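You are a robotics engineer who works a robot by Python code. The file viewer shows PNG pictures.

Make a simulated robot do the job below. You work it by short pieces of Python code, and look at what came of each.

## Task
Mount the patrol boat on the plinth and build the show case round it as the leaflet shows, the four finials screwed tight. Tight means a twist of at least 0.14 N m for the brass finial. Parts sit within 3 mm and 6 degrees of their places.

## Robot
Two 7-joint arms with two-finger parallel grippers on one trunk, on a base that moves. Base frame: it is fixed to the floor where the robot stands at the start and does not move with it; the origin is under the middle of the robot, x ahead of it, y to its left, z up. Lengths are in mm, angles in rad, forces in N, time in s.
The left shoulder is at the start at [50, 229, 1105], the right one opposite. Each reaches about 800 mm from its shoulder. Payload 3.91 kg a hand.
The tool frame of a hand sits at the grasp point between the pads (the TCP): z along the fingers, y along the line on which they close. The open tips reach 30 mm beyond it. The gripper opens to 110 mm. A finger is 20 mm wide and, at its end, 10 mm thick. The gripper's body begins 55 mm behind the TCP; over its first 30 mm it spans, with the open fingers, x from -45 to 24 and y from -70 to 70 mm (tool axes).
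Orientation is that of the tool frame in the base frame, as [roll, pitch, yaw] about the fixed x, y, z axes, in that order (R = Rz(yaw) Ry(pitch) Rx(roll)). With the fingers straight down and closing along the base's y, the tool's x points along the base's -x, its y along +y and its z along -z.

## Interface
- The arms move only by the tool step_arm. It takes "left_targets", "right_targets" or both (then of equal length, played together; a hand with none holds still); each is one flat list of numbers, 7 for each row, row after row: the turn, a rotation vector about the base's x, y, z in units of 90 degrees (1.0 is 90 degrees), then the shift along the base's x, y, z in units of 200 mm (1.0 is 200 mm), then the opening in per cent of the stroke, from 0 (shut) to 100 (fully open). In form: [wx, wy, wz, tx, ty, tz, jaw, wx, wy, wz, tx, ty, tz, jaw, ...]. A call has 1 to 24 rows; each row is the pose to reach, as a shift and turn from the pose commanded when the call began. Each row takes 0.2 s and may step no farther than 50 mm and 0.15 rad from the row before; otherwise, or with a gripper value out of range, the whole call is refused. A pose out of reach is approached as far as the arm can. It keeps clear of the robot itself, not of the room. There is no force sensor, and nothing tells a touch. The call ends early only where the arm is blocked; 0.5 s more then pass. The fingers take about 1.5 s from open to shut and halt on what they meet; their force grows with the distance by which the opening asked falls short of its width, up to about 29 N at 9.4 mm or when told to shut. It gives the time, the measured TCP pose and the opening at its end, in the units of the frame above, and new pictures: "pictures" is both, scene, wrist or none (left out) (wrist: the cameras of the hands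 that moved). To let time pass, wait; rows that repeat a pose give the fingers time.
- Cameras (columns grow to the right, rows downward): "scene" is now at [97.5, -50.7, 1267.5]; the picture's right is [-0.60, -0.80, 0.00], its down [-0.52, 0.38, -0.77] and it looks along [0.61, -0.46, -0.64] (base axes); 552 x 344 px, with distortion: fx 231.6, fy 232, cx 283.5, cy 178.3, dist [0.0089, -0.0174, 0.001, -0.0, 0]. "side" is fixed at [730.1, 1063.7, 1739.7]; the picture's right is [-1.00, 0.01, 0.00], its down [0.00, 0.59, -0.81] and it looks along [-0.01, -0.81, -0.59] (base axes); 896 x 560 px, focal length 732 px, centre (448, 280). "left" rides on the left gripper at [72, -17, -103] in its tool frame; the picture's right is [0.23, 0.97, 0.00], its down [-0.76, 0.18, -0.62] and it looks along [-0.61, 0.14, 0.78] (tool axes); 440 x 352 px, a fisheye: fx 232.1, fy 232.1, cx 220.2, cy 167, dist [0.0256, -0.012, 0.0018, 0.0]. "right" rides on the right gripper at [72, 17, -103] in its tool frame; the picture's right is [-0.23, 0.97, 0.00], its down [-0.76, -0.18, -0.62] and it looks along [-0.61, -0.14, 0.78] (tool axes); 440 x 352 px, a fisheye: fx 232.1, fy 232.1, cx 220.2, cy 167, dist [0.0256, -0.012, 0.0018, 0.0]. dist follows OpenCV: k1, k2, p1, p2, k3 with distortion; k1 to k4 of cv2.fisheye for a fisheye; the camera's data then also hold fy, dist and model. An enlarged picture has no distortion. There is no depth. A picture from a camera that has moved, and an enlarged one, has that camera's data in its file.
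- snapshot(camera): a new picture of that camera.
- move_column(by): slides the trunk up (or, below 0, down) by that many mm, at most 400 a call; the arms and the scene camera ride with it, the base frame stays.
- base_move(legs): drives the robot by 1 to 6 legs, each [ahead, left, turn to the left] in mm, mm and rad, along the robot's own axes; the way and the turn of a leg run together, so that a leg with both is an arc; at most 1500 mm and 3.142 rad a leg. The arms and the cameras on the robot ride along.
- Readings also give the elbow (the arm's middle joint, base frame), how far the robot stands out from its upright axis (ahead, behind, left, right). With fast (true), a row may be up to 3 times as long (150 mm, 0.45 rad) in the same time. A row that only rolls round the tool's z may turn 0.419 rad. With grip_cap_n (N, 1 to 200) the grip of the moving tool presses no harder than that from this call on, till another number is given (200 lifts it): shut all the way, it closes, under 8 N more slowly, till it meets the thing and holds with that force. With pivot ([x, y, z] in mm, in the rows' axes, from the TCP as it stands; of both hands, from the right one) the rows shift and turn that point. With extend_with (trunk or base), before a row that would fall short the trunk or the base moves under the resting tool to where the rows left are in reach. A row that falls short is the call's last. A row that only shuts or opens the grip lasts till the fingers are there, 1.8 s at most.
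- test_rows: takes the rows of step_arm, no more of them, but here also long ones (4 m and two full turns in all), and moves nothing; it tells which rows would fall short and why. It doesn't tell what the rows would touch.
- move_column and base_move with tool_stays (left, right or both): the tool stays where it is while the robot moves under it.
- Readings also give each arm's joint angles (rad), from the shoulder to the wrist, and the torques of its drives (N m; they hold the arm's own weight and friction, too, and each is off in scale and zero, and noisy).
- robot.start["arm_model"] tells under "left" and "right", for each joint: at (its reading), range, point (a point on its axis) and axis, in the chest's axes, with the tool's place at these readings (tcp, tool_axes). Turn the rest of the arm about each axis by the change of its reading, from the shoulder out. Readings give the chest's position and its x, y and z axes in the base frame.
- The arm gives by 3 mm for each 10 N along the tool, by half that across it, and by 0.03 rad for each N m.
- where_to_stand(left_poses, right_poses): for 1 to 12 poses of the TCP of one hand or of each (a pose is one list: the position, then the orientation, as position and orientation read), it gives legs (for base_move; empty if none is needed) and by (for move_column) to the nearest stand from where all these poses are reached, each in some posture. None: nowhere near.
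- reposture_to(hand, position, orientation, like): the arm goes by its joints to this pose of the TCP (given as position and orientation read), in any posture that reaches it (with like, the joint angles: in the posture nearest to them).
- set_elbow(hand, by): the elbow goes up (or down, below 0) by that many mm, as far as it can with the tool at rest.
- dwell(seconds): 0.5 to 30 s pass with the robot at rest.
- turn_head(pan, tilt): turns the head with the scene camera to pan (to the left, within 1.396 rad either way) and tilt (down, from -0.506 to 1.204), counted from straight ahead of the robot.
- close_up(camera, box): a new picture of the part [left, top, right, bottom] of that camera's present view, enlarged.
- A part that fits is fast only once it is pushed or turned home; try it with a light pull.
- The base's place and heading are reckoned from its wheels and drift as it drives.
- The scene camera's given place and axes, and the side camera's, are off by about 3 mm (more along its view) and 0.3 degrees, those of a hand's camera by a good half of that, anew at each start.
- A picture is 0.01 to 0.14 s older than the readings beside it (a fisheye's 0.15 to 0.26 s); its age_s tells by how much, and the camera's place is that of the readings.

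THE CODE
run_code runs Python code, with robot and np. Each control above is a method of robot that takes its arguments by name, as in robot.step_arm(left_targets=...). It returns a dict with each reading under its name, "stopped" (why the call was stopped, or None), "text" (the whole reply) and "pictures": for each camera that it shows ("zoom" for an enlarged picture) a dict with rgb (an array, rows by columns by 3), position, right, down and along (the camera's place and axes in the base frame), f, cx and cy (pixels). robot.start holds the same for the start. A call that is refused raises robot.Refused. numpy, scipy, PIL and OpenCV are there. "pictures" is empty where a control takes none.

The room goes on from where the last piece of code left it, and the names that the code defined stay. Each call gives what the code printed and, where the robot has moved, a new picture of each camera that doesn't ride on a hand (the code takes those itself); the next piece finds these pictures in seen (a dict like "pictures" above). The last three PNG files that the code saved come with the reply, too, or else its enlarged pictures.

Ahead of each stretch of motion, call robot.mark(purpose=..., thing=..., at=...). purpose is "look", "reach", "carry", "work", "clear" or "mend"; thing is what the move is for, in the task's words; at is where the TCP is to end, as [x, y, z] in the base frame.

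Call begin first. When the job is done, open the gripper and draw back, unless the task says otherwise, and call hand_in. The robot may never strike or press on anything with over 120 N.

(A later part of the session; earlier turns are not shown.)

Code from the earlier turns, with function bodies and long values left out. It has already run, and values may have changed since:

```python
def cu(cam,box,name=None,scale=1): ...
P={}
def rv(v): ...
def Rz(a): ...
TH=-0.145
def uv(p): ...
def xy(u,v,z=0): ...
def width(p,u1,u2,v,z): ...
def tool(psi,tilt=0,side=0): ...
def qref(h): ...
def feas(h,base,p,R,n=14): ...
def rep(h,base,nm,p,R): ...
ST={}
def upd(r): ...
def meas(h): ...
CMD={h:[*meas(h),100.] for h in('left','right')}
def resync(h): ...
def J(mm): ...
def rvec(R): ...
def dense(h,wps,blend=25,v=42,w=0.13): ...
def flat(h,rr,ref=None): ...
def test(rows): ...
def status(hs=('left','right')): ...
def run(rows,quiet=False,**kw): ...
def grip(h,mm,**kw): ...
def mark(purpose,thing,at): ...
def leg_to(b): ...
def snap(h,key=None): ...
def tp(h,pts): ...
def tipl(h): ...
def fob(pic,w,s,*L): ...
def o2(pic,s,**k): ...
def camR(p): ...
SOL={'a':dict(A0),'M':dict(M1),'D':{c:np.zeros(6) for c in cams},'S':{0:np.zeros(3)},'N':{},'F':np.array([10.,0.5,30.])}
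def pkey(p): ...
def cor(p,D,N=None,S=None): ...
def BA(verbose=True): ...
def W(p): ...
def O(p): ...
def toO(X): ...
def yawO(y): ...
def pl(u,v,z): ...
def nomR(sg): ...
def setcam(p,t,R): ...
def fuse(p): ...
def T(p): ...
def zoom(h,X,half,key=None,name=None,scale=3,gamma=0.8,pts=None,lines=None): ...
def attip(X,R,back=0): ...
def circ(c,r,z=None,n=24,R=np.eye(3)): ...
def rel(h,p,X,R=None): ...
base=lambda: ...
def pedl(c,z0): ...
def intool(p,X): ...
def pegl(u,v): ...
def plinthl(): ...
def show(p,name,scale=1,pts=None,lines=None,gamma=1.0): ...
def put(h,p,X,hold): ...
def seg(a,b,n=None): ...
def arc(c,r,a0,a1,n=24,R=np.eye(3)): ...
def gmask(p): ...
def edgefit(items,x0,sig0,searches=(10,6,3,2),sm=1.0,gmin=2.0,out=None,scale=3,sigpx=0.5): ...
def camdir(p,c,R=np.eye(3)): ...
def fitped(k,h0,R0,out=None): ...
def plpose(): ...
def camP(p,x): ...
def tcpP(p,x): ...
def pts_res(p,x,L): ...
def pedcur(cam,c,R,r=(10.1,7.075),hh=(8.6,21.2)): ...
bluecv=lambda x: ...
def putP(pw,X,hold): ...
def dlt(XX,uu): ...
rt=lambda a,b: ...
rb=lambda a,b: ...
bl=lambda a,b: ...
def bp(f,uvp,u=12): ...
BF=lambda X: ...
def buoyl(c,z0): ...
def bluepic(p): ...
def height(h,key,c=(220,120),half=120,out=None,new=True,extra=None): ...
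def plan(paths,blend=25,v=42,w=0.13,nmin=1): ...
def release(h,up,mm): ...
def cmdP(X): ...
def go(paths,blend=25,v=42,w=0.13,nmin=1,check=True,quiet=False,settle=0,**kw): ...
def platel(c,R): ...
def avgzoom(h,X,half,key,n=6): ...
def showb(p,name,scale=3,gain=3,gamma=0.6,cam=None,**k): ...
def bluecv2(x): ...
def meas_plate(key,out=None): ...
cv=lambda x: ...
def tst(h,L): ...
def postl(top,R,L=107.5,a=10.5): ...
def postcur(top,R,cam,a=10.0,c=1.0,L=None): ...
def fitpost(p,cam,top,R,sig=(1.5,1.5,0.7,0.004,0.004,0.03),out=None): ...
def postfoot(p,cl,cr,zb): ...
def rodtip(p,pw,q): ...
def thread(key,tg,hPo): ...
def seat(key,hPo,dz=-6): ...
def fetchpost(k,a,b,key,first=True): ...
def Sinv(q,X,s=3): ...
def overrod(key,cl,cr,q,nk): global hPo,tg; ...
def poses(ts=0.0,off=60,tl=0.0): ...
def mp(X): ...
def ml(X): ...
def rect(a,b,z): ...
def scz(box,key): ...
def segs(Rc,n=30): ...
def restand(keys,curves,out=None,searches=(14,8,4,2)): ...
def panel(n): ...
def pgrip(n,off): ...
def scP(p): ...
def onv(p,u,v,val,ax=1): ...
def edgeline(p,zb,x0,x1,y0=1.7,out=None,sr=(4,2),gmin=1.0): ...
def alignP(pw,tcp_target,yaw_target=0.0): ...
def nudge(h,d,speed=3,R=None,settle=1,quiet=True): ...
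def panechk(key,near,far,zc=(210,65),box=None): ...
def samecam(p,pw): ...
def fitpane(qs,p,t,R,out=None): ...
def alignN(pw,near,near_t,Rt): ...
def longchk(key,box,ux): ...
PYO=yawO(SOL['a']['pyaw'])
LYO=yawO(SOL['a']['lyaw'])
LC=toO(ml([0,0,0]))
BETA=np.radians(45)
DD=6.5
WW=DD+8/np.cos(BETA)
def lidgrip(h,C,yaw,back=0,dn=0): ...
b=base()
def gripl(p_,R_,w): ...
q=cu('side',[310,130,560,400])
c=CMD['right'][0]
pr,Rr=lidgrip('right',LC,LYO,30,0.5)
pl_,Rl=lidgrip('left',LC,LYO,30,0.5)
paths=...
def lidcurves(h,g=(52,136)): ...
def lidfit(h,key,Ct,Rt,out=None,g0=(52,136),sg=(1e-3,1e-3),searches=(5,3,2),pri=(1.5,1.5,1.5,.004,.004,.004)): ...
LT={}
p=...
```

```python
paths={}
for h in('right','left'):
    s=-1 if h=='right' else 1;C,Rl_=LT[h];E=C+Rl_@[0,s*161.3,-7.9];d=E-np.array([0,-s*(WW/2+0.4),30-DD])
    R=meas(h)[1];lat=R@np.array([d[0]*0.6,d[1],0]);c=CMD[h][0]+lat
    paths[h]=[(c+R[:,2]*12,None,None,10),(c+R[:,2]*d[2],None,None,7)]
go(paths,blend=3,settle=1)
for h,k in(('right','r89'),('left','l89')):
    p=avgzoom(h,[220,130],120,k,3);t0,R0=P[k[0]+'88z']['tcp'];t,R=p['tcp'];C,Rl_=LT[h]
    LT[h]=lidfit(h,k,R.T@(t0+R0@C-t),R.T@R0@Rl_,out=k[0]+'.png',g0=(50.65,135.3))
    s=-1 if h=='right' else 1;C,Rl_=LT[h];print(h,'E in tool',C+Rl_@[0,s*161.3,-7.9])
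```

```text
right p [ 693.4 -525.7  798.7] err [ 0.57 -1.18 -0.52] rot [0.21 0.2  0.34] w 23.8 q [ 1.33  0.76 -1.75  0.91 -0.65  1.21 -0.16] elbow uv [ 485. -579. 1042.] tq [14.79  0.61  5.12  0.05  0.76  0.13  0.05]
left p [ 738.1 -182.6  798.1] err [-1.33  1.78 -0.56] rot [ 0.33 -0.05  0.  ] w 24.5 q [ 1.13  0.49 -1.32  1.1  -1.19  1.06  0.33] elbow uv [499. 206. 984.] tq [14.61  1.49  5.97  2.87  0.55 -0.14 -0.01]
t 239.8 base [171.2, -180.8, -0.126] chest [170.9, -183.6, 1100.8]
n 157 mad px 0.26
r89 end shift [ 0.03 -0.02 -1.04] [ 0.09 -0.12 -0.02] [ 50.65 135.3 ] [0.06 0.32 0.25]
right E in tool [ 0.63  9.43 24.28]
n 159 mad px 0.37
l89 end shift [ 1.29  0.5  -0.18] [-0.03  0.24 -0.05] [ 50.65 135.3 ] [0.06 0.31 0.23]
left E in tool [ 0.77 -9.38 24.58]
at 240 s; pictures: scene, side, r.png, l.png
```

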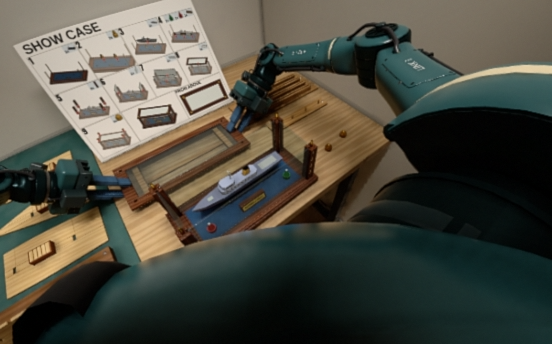

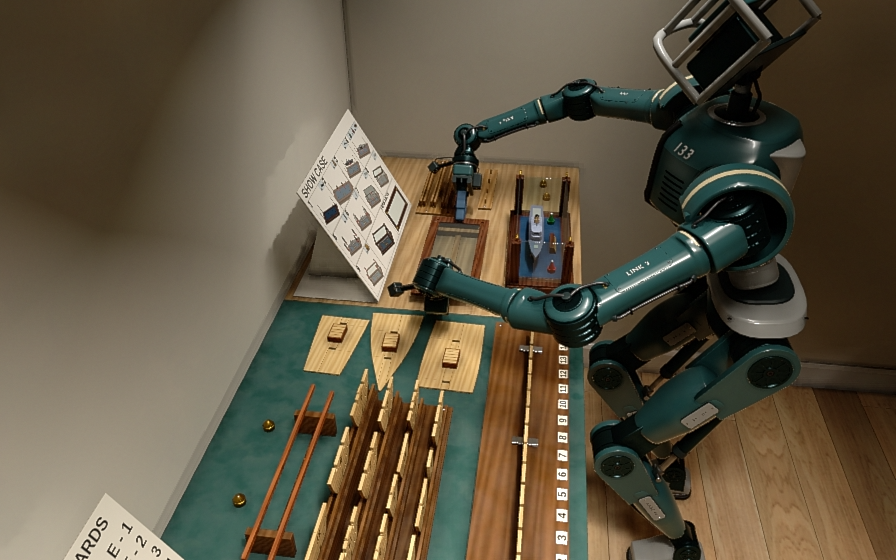

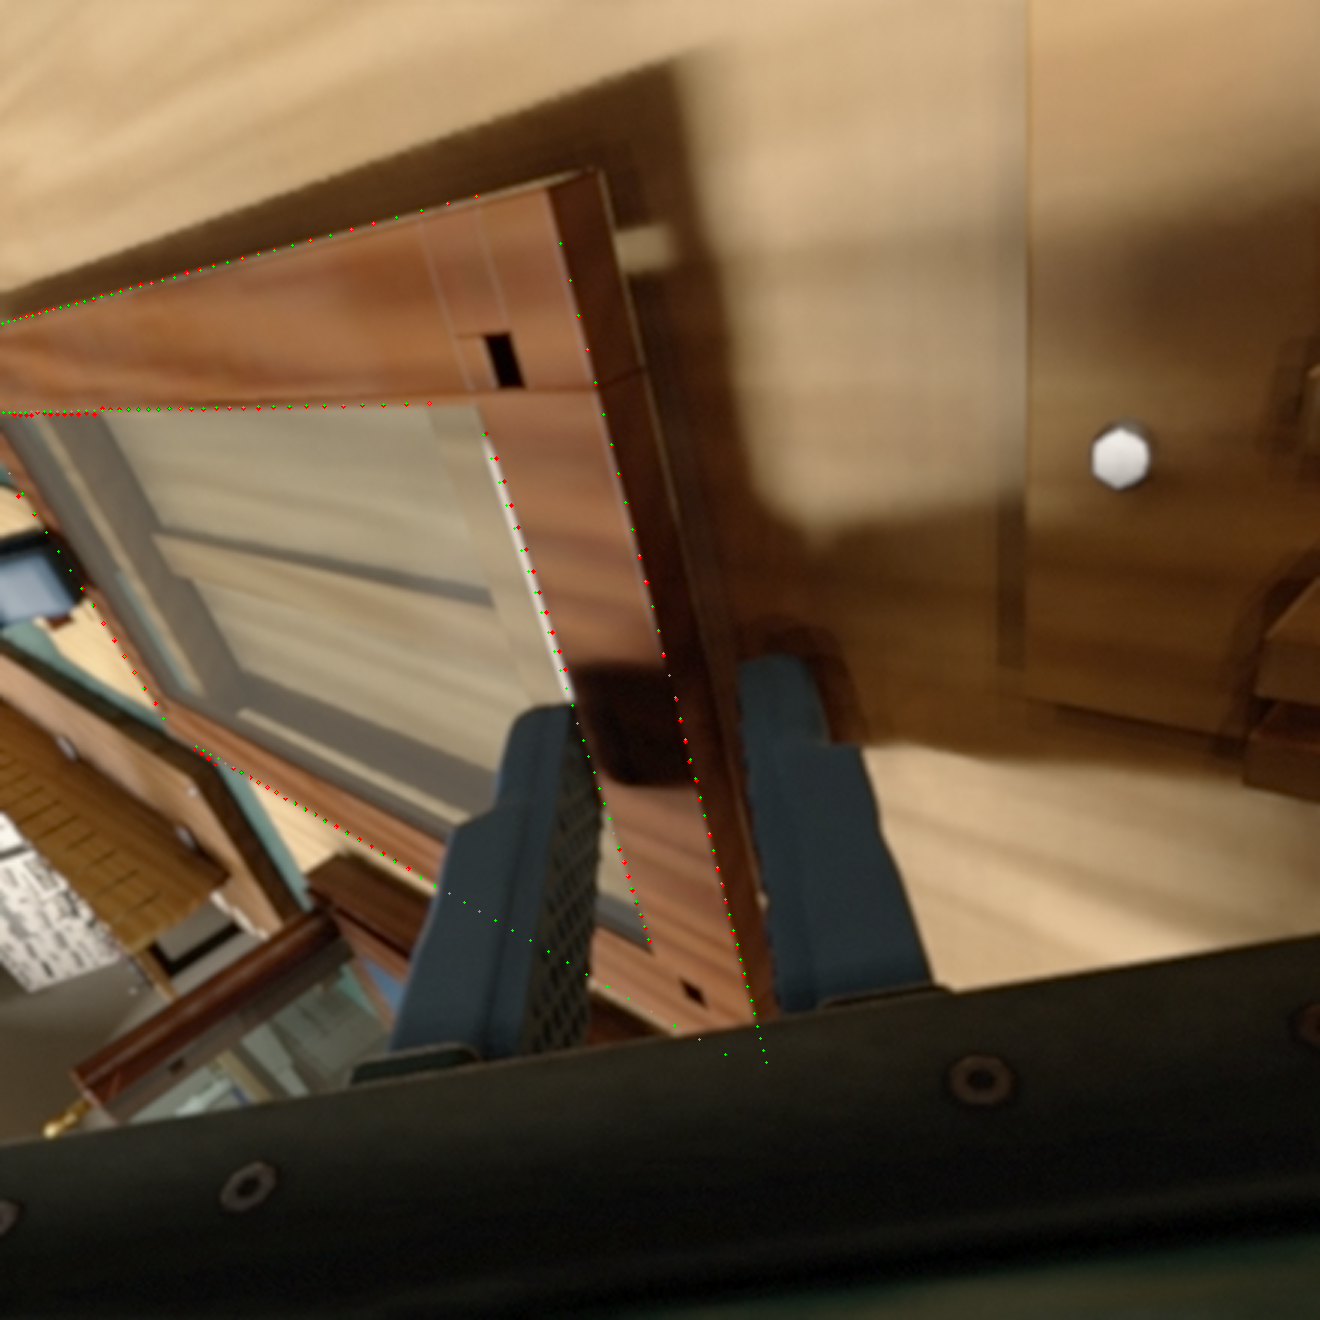

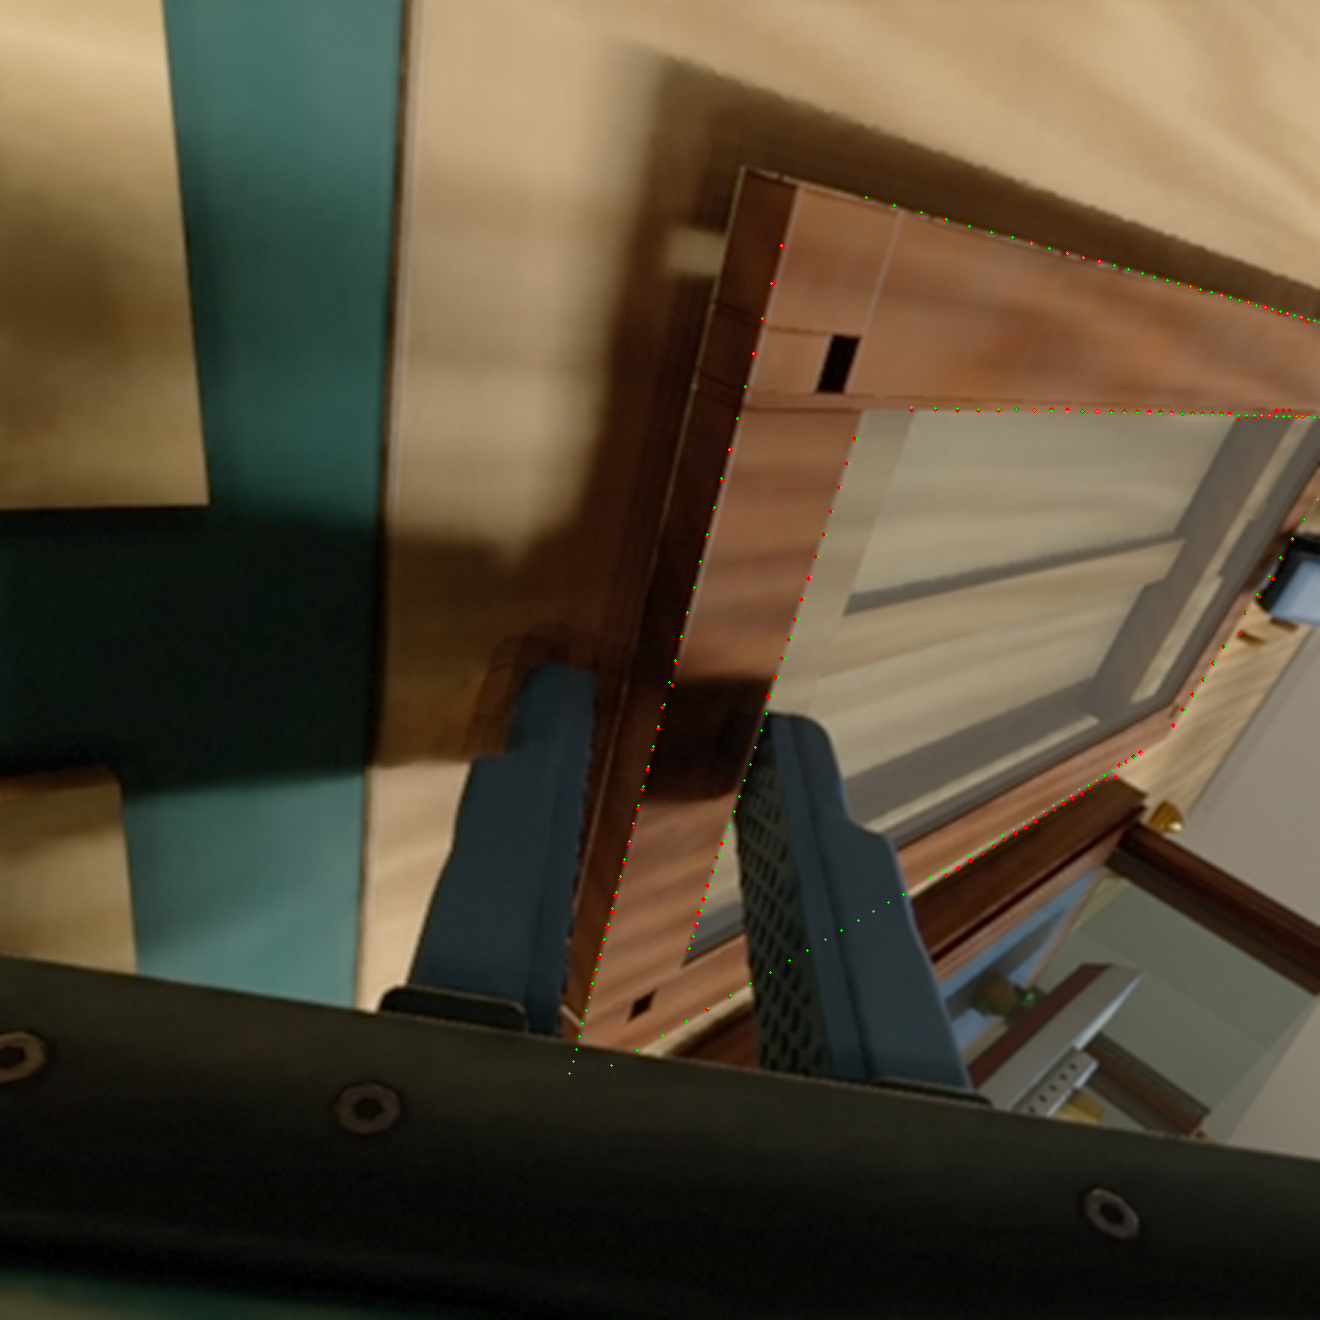

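```python
go({h:[(CMD[h][0]+CMD[h][1][:,2]*1.4,None,J(21),2)] for h in('right','left')},quiet=True)
grip(['right','left'],0,grip_cap_n=16)
def lidlook(n,out=True):
    for h in('right','left'):
        k=h[0]+str(n);p=avgzoom(h,[220,130],120,k,3);C,Rl_=LT[h]
        LT[h]=lidfit(h,k,C,Rl_,out=h[0]+'.png' if out else None,g0=(50.65,135.3))
        s=-1 if h=='right' else 1;C,Rl_=LT[h];t,R=p['tcp'];print(h,'E in tool',C+Rl_@[0,s*161.3,-7.9],'lid centre',uv(t+R@C),'rot',np.degrees(rvec(Rz(-TH)@R@Rl_)))
lidlook(90,False)
assert 14<ST['right_width']<21 and 14<ST['left_width']<21
mark('carry','lid',lidgrip('right',cmdP([0,0,111]),PYO)[0])
go({h:[(CMD[h][0]+[0,0,12],None,None,5)] for h in('right','left')},settle=1)
lidlook(91)
```

```text
right p [ 690.9 -526.1  799.1] err [-2.07 -2.56  0.87] rot [ 0.12 -0.07  0.11] w 16.4 q [ 1.33  0.76 -1.74  0.91 -0.65  1.2  -0.16] elbow uv [ 483. -583. 1042.] tq [13.78 -0.38  5.07  1.48  0.87 -0.02  0.05]
left p [ 738.2 -184.1  799.2] err [-1.09  1.26  1.53] rot [-0.29  0.04  0.06] w 18.9 q [ 1.12  0.49 -1.32  1.1  -1.19  1.06  0.32] elbow uv [497. 203. 980.] tq [13.96 -0.36  4.45  3.27  0.32  0.05  0.  ]
t 241.7 base [171.2, -180.8, -0.126] chest [170.7, -183.6, 1100.9]
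n 149 mad px 0.27
r90 end shift [-0.17  0.66  0.39] [-0.33  0.08  0.  ] [ 50.65 135.3 ] [0.06 0.33 0.24]
right E in tool [ 0.45  8.72 24.44] lid centre [ 759.42 -247.26  782.57] rot [-0.44 -0.34  0.43]
n 142 mad px 0.39
l90 end shift [-0.1   2.02  1.2 ] [ 0.62  0.14 -0.03] [ 50.65 135.3 ] [0.06 0.42 0.34]
left E in tool [  0.64 -10.04  22.25] lid centre [ 759.82 -244.8   784.58] rot [-0.    0.12  0.58]
right p [ 692.  -524.7  810. ] err [-0.97 -1.16 -0.23] rot [ 0.24 -0.03  0.17] w 16.1 q [ 1.35  0.78 -1.74  0.94 -0.66  1.2  -0.14] elbow uv [ 480. -586. 1048.] tq [16.08 -1.04  5.87  0.95  1.02  0.12  0.12]
left p [ 738.8 -184.   809.8] err [-0.49  1.36  0.13] rot [-0.02 -0.06  0.  ] w 18.7 q [ 1.14  0.5  -1.32  1.13 -1.19  1.07  0.35] elbow uv [499. 209. 987.] tq [15.43 -0.47  6.16  3.83  0.77 -0.24 -0.02]
t 242.9 base [171.2, -180.8, -0.126] chest [171.1, -183.7, 1100.8]
n 145 mad px 0.33
r91 end shift [ 0.1  -0.6   0.56] [0.21 0.31 0.16] [ 50.65 135.3 ] [0.07 0.32 0.25]
right E in tool [ 0.5   8.72 23.63] lid centre [ 759.81 -246.89  794.6 ] rot [-0.05  0.01  0.58]
n 145 mad px 0.32
l91 end shift [0.04 0.51 0.32] [-0.05 -0.08 -0.08] [ 50.65 135.3 ] [0.06 0.29 0.21]
left E in tool [  0.69 -10.16  21.67] lid centre [ 759.95 -244.07  794.28] rot [0.19 0.02 0.46]
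at 243 s; pictures: scene, side, r.png, l.png
```

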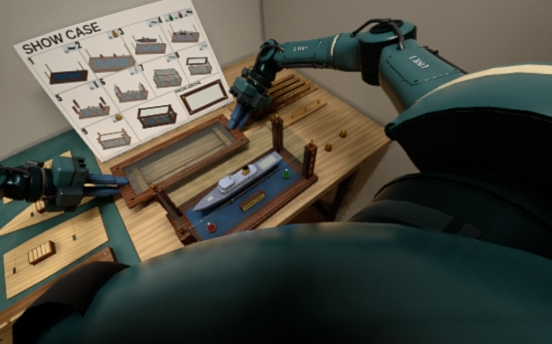

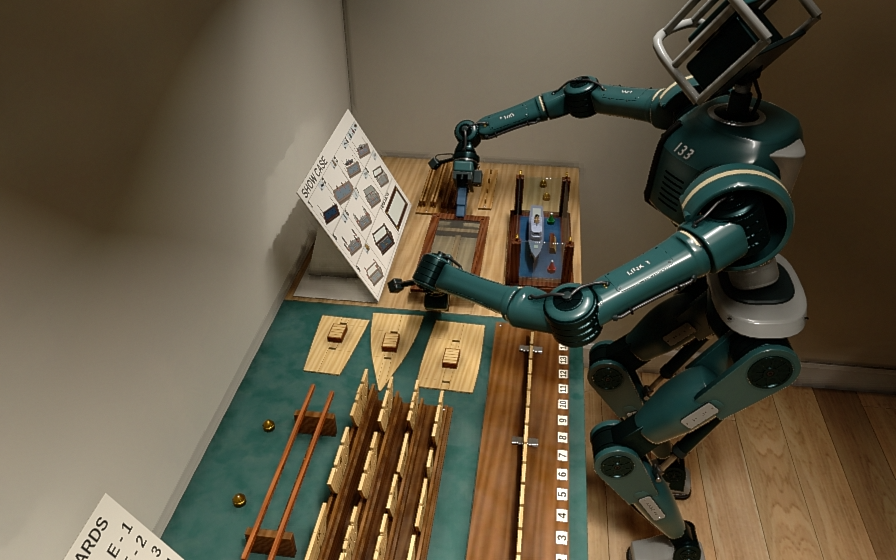

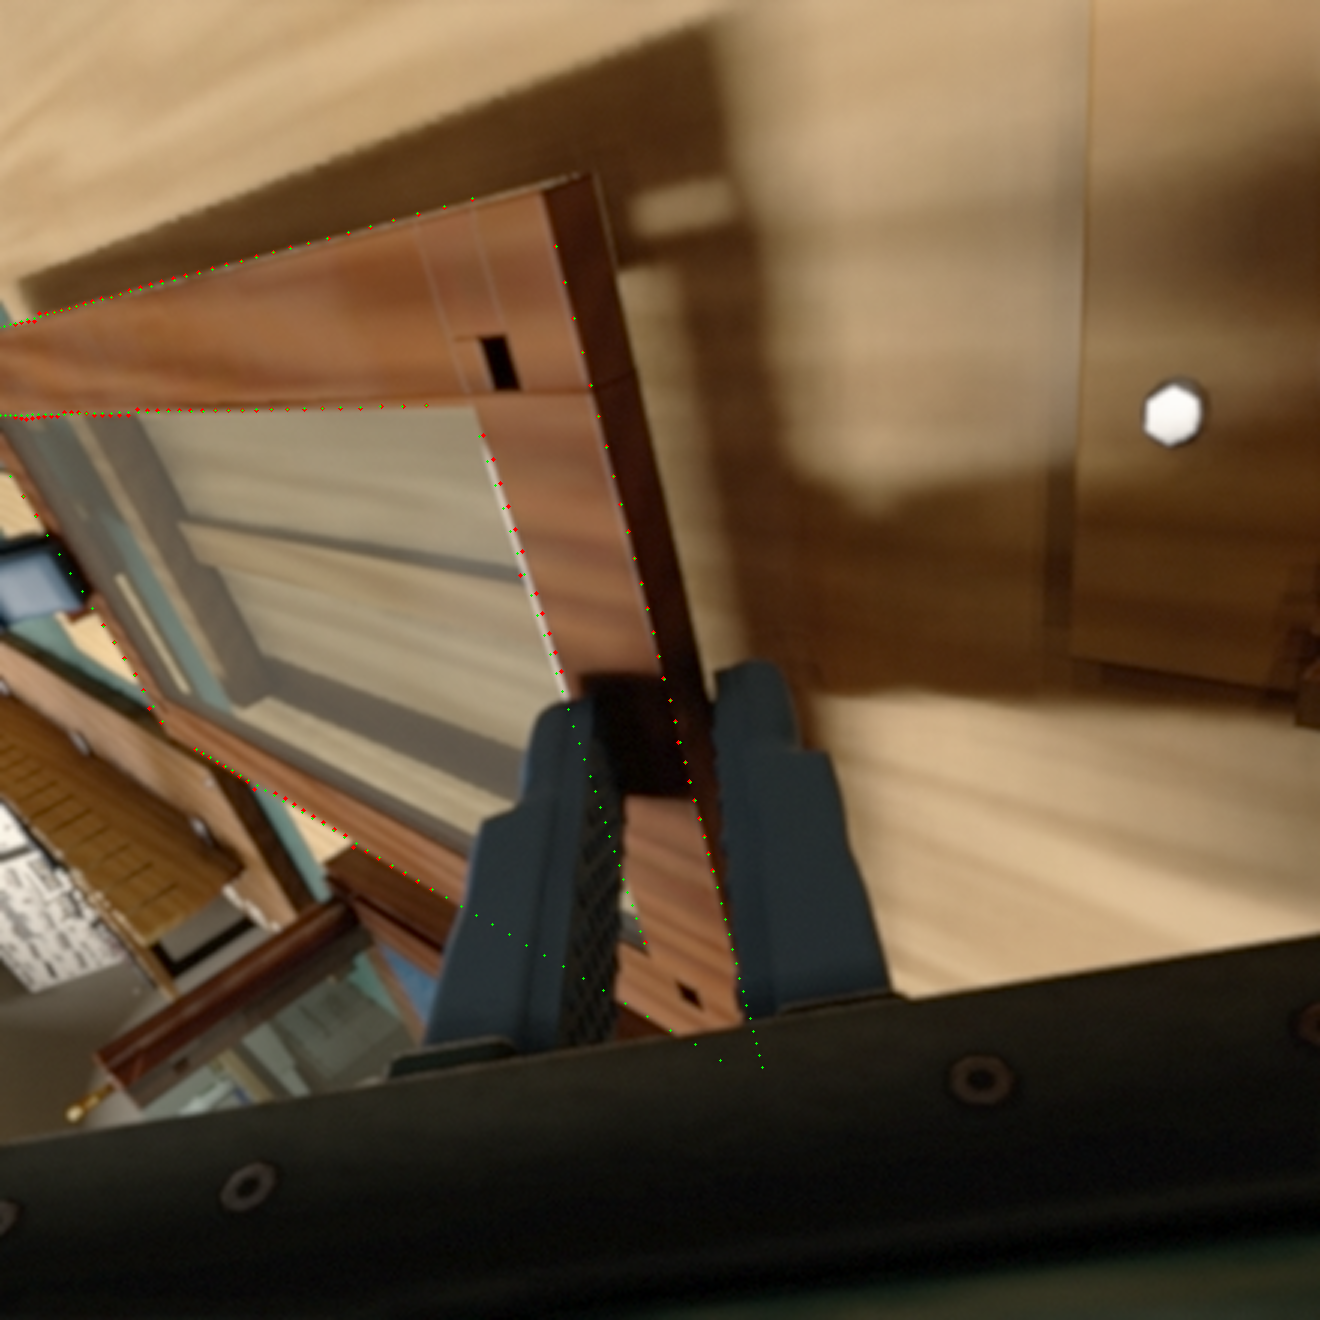

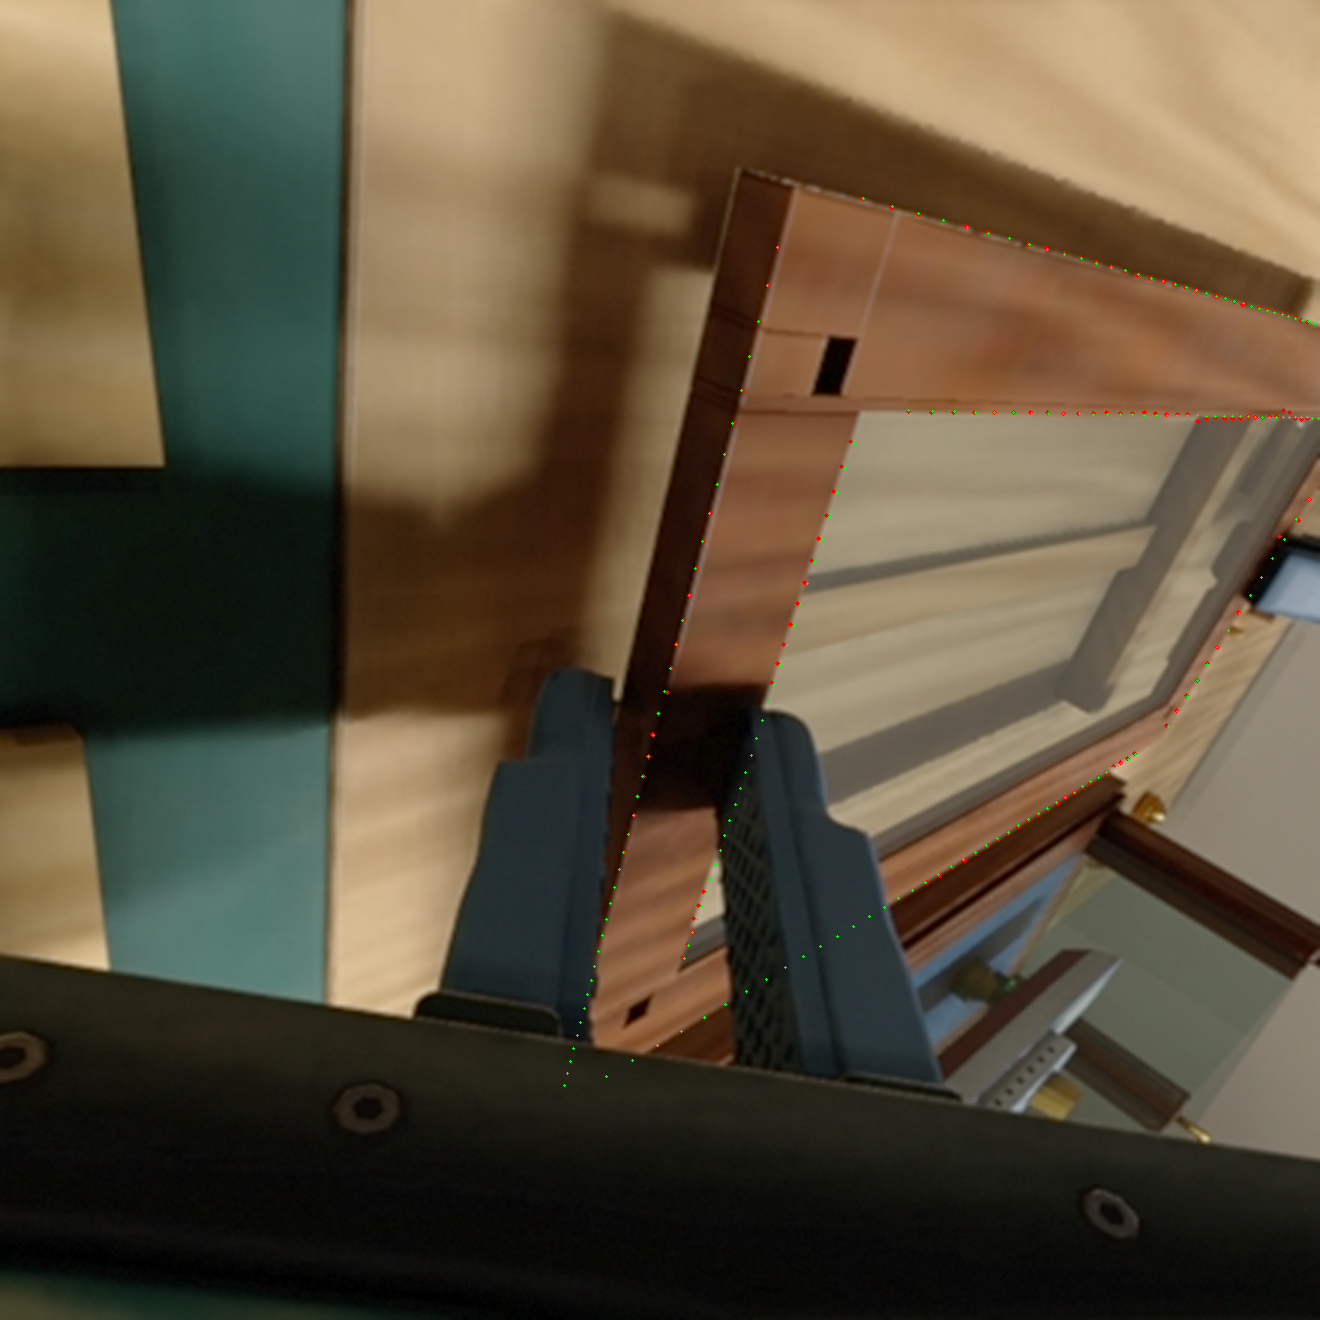

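```python
LID={'C':xy(759.9,-245.5,794.5+0.5),'R':Rz(TH+np.radians(0.52))}
def lidrows(wps,blend=25,v=26,settle=1,nmin=1,jaw=None):
    "wps: (C,R,speed) of the lid as commanded; both hands follow as one body"
    C0,R0=LID['C'],LID['R'];rel={h:(R0.T@(CMD[h][0]-C0),R0.T@CMD[h][1]) for h in CMD}
    keep=CMD['right'];CMD['right']=[C0.copy(),R0.copy(),keep[2]]
    try: rr=plan({'right':[(C,R,None,s) for C,R,s in wps]},blend,v,0.1,nmin)['right']
    finally: CMD['right']=keep
    rr=rr+[rr[-1]]*settle
    rows={h:[(C+R@rel[h][0],R@rel[h][1],CMD[h][2]) for C,R,_ in rr] for h in('right','left')}
    return rows,rr[-1]
def lidgo(wps,quiet=False,**k):
    rows,last=lidrows(wps,**k);t=test(rows)
    if 'short' in t: print(t);raise RuntimeError
    print(len(rows['right']),'rows');run(rows,quiet);LID['C'],LID['R']=last[0],last[1]
C0=LID['C'];RC=Rz(PYO)
lidgo([(C0+xy(-4,-15,95),LID['R'],24),(xy(715,-290,945),RC,26),(cmdP([8,0,157]),RC,26),(cmdP([0,0,134.5]),RC,12)],blend=28)
lidlook(92,False)
for h in('right','left'):
    k=h[0]+'92';p=P[k];show(O(p),h[0]+'.png',3,gamma=0.7,lines=plinthl()[:1]+[cmdP([0,0,0])+(rect(10,10,z)+[56*a,146*b,0])@Rz(PYO).T for a in(1,-1) for b in(1,-1) for z in(0,103)])
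```

```text
18 rows
right p [ 489.  -558.6  933.5] err [-0.05 -1.54  0.28] rot [ 0.06 -0.12 -0.12] w 16.0 q [ 1.59  1.55 -1.69  1.87 -0.82  1.29  0.15] elbow uv [ 278. -695. 1098.] tq [ 7.31 -3.35  6.55  2.62  1.67 -0.37  0.08]
left p [ 525.7 -216.5  932.5] err [-0.51  1.26 -0.16] rot [0.17 0.1  0.23] w 18.1 q [ 1.34  0.81 -1.44  2.2  -1.56  0.87  1.35] elbow uv [ 462.  284. 1052.] tq [10.55 -1.4   6.92  2.74  0.21 -1.46 -0.03]
t 246.9 base [171.2, -180.8, -0.126] chest [171.7, -184.2, 1099.8]
n 146 mad px 0.26
r92 end shift [-0.28  1.26 -0.84] [0.24 0.29 0.39] [ 50.65 135.3 ] [0.07 0.33 0.24]
right E in tool [ 0.18  8.41 25.15] lid centre [ 557.69 -309.29  917.79] rot [-0.03  0.2   2.33]
n 143 mad px 0.44
l92 end shift [-0.03  0.28  0.6 ] [ 0.14  0.38 -0.07] [ 50.65 135.3 ] [0.06 0.38 0.28]
left E in tool [ 0.61 -9.94 21.03] lid centre [ 558.25 -306.81  917.36] rot [0.46 0.56 2.15]
at 247 s; pictures: scene, side, r.png, l.png
```

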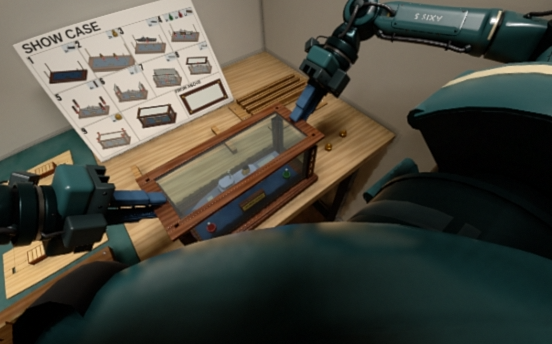

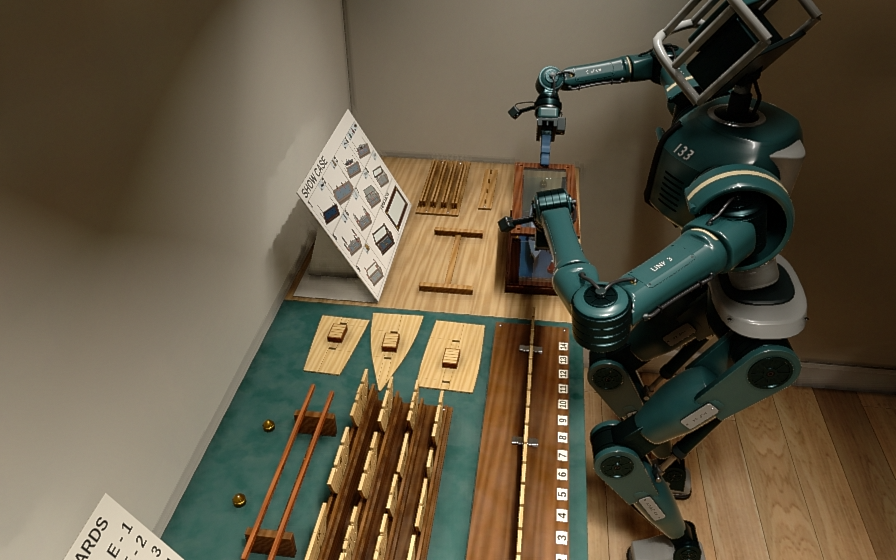

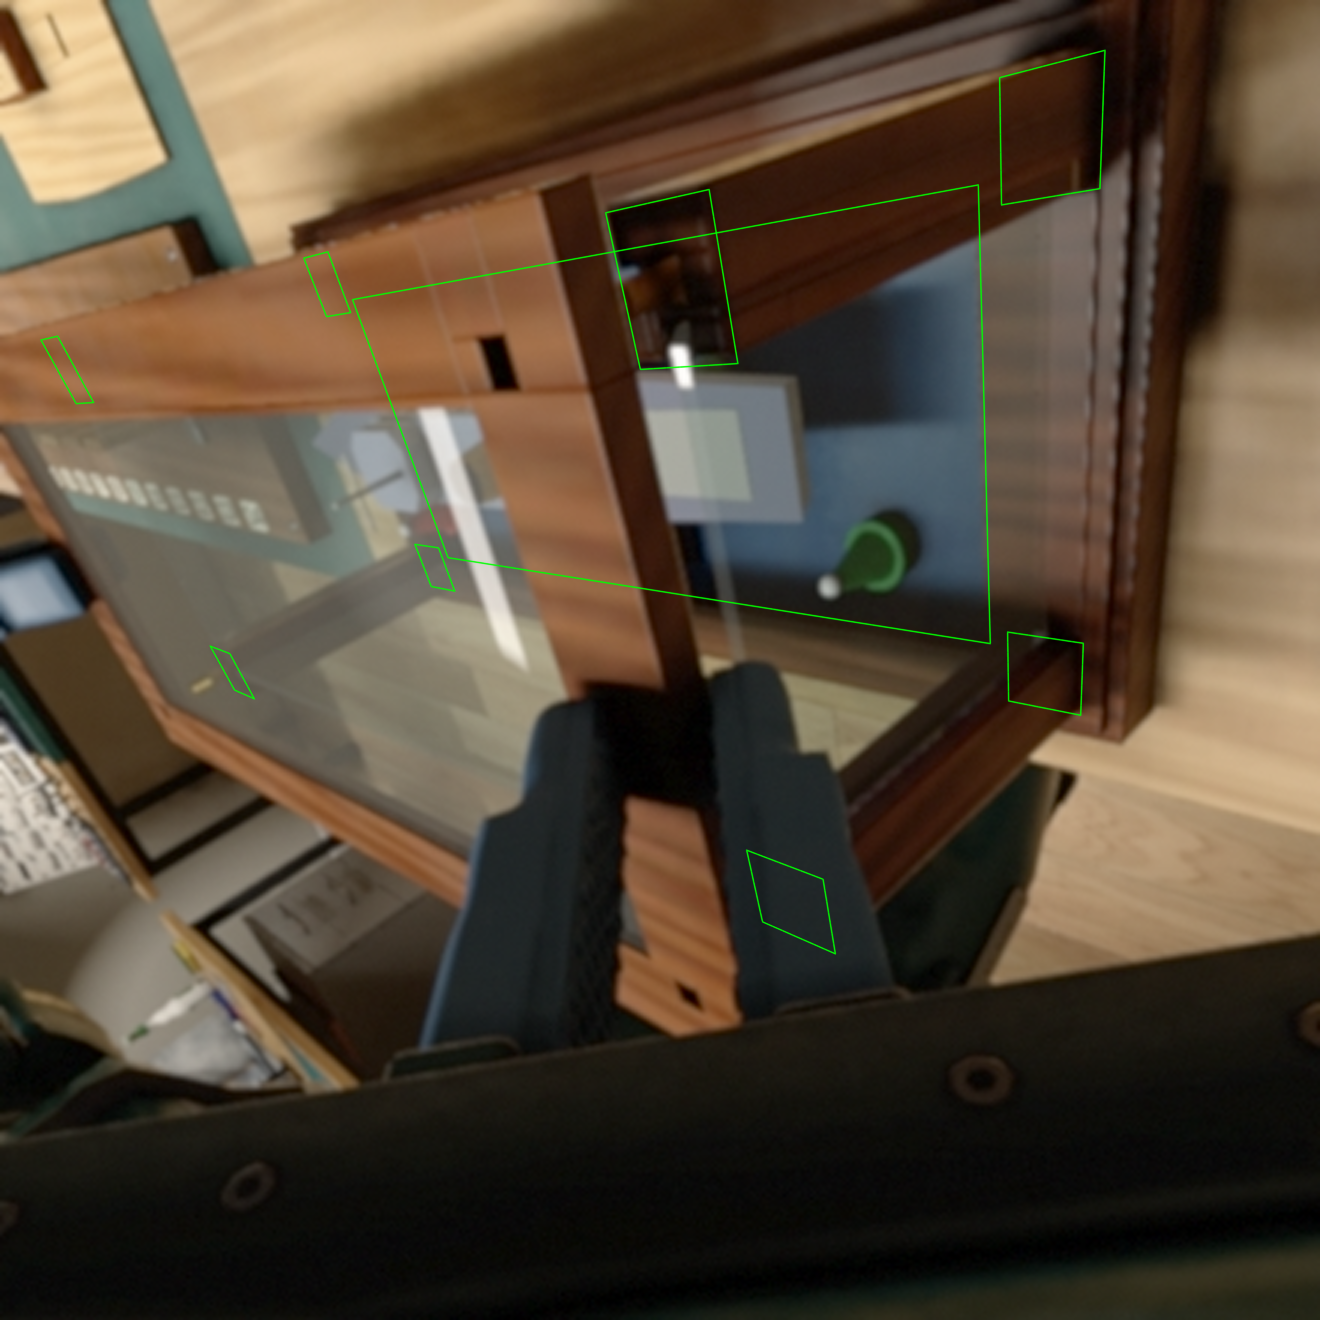

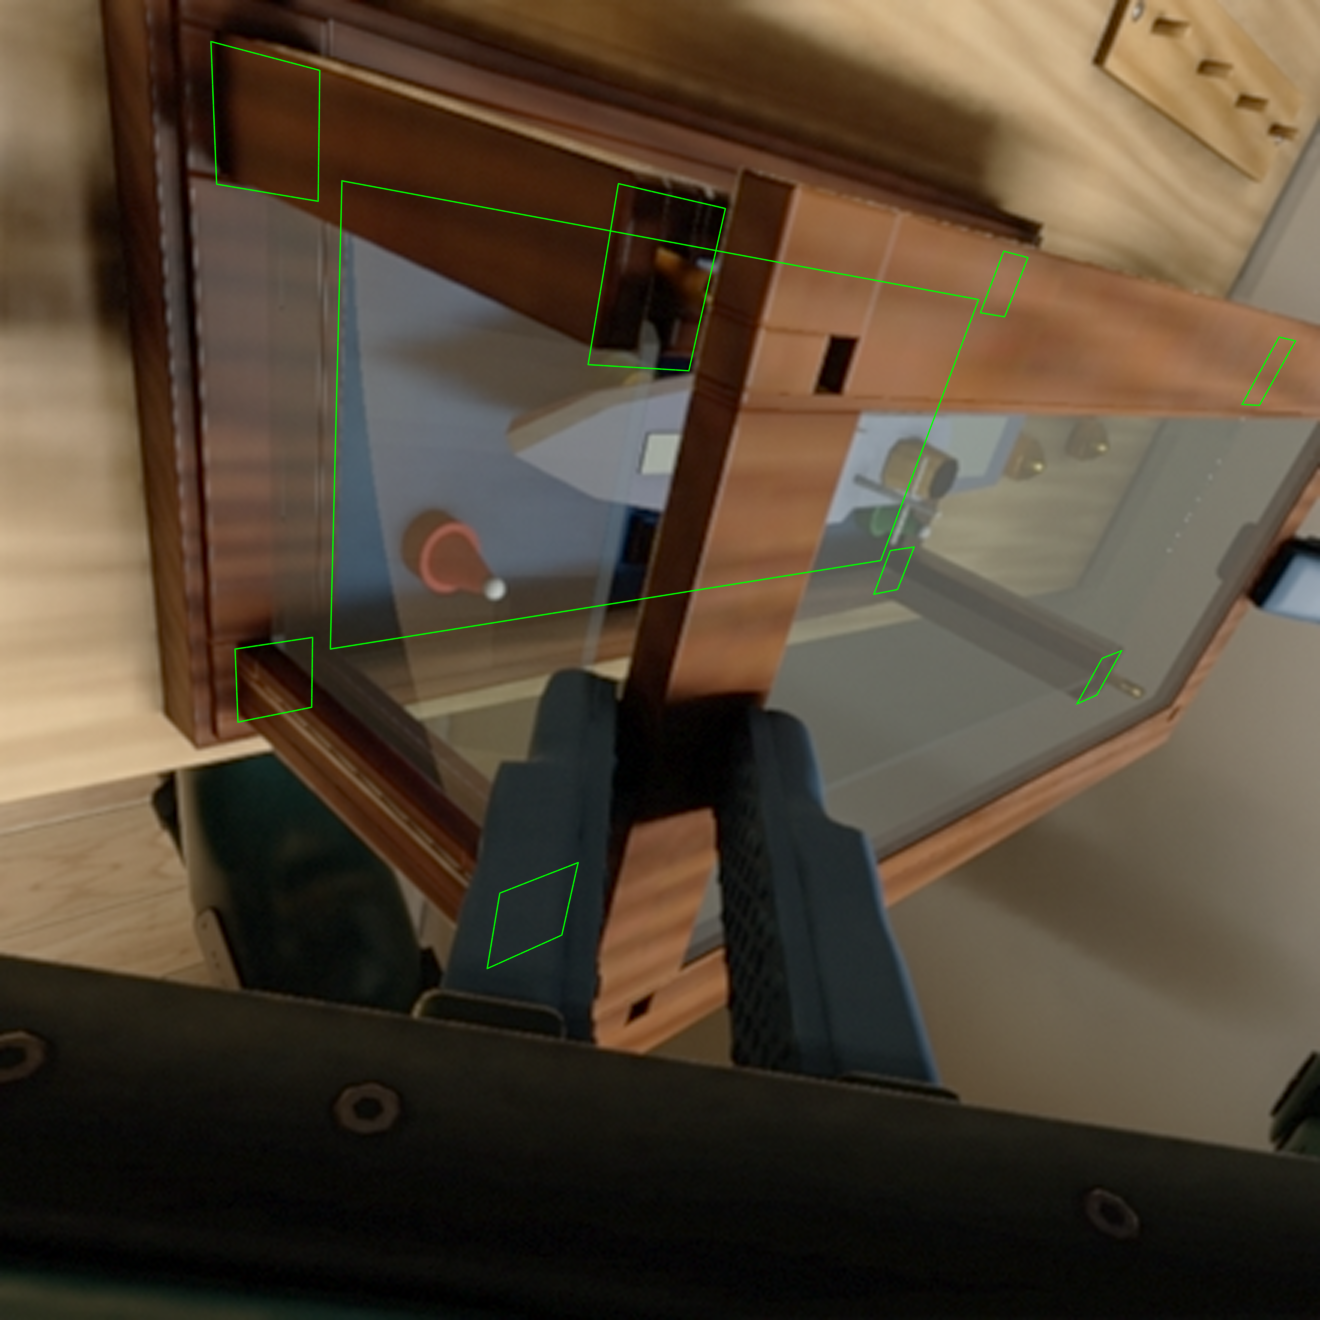

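```python
def casecv(h):
    s=-1 if h=='right' else 1
    L=[seg([-75.4,s*165.6,-21.4],[75.4,s*165.6,-21.4],30),seg([75.4,s*165.6,-21.4],[75.4,-s*100,-21.4],30),seg([-75.4,s*165.6,-21.4],[-75.4,s*140,-21.4],6),
       seg([46,s*156,3],[46,s*156,100],30),seg([66,s*156,3],[66,s*156,100],30),seg([-66,s*156,0],[-66,s*156,70],20),
       seg([-49.65,s*130.7,0],[40,s*130.7,0],20)]
    return L
def lidcv2(h,d,holes=True):
    a,b,g0,g1,hh=d;s=-1 if h=='right' else 1
    L=[seg([-a*0.3,s*b,0],[a,s*b,0],30),seg([a,s*b,-8],[a,-s*b*0.3,-8],2),seg([-a,-s*b*0.2,0],[-a,-s*b*0.9,0],20),seg([-a*0.1,s*b,-8],[a,s*b,-8],25),
       seg([0,s*g1,0],[g0,s*g1,0],20),seg([g0,s*g1,0],[g0,0,0],30),seg([-a,-s*b,0],[-a*0.4,-s*b,0],8)]
    for u in(56,-56): L+=segs(rect(hh,hh,0)+[u,s*146,0],5) if u>0 else segs(rect(hh,hh,0)+[u,s*146,0],3)
    return L
def lidpose(x): return np.array(x[:3]),rv(x[3:6])
def jointfit(n,x0,sig=None,out=('r.png','l.png'),searches=(6,3,2),new=True):
    its=[]
    for i,h in enumerate(('right','left')):
        k=h[0]+str(n)+'j'
        if new: avgzoom(h,[220,128],128,k,5)
        p=P[k]
        cf=lambda x,p=p,i=i:camP(p,x[6*i:6*i+6])
        def mf(x,h=h): C,R=lidpose(x[12:18]);return casecv(h)+[C+c@R.T for c in lidcv2(h,x[18:23])]
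        its.append((p,cf,mf,True))
    sig=np.r_[[2,2,1.5,.004,.004,.004]*2,[2,2,2,.01,.005,.005],[0.5,0.7,0.5,0.7,0.2]] if sig is None else sig
    x,sd=edgefit(its,x0,sig,searches=searches,out=list(out),gmin=2)
    C,R=lidpose(x[12:18]);print('R',x[:3],np.degrees(x[3:6]),'L',x[6:9],np.degrees(x[9:12]));print('lid',C,np.degrees(x[15:18]),'dims',x[18:],'sd',sd[12:15],sd[18:])
    for nm,a,b in(('BR',1,-1),('FR',-1,-1),('BL',1,1),('FL',-1,1)): print(nm,C+R@[56*a,146*b,-8]-[56*a,146*b,0])
    return x
x0=np.r_[np.zeros(6),[1.5,0,0,0,0,0],[0.3,0.3,134,0,0,0.003],[72,162,50.7,135.5,3]]
XJ=jointfit(92,x0)
```

```text
n 566 mad px 0.31
R [-0.6  -0.8   0.16] [ 0.15  0.33 -0.21] L [0.69 2.27 1.78] [-0.32 -0.48  0.04]
lid [ -0.68  -0.12 134.66] [ 0.16  0.19 -0.21] dims [ 73.7  162.51  51.13 137.1    3.14] sd [0.1  0.27 0.21] [0.12 0.12 0.07 0.15 0.04]
BR [ -1.25  -0.3  126.07]
FR [ -1.25   0.11 126.45]
BL [ -0.17  -0.31 126.86]
FL [ -0.17   0.11 127.24]
at 247 s; pictures: r.png, l.png
```

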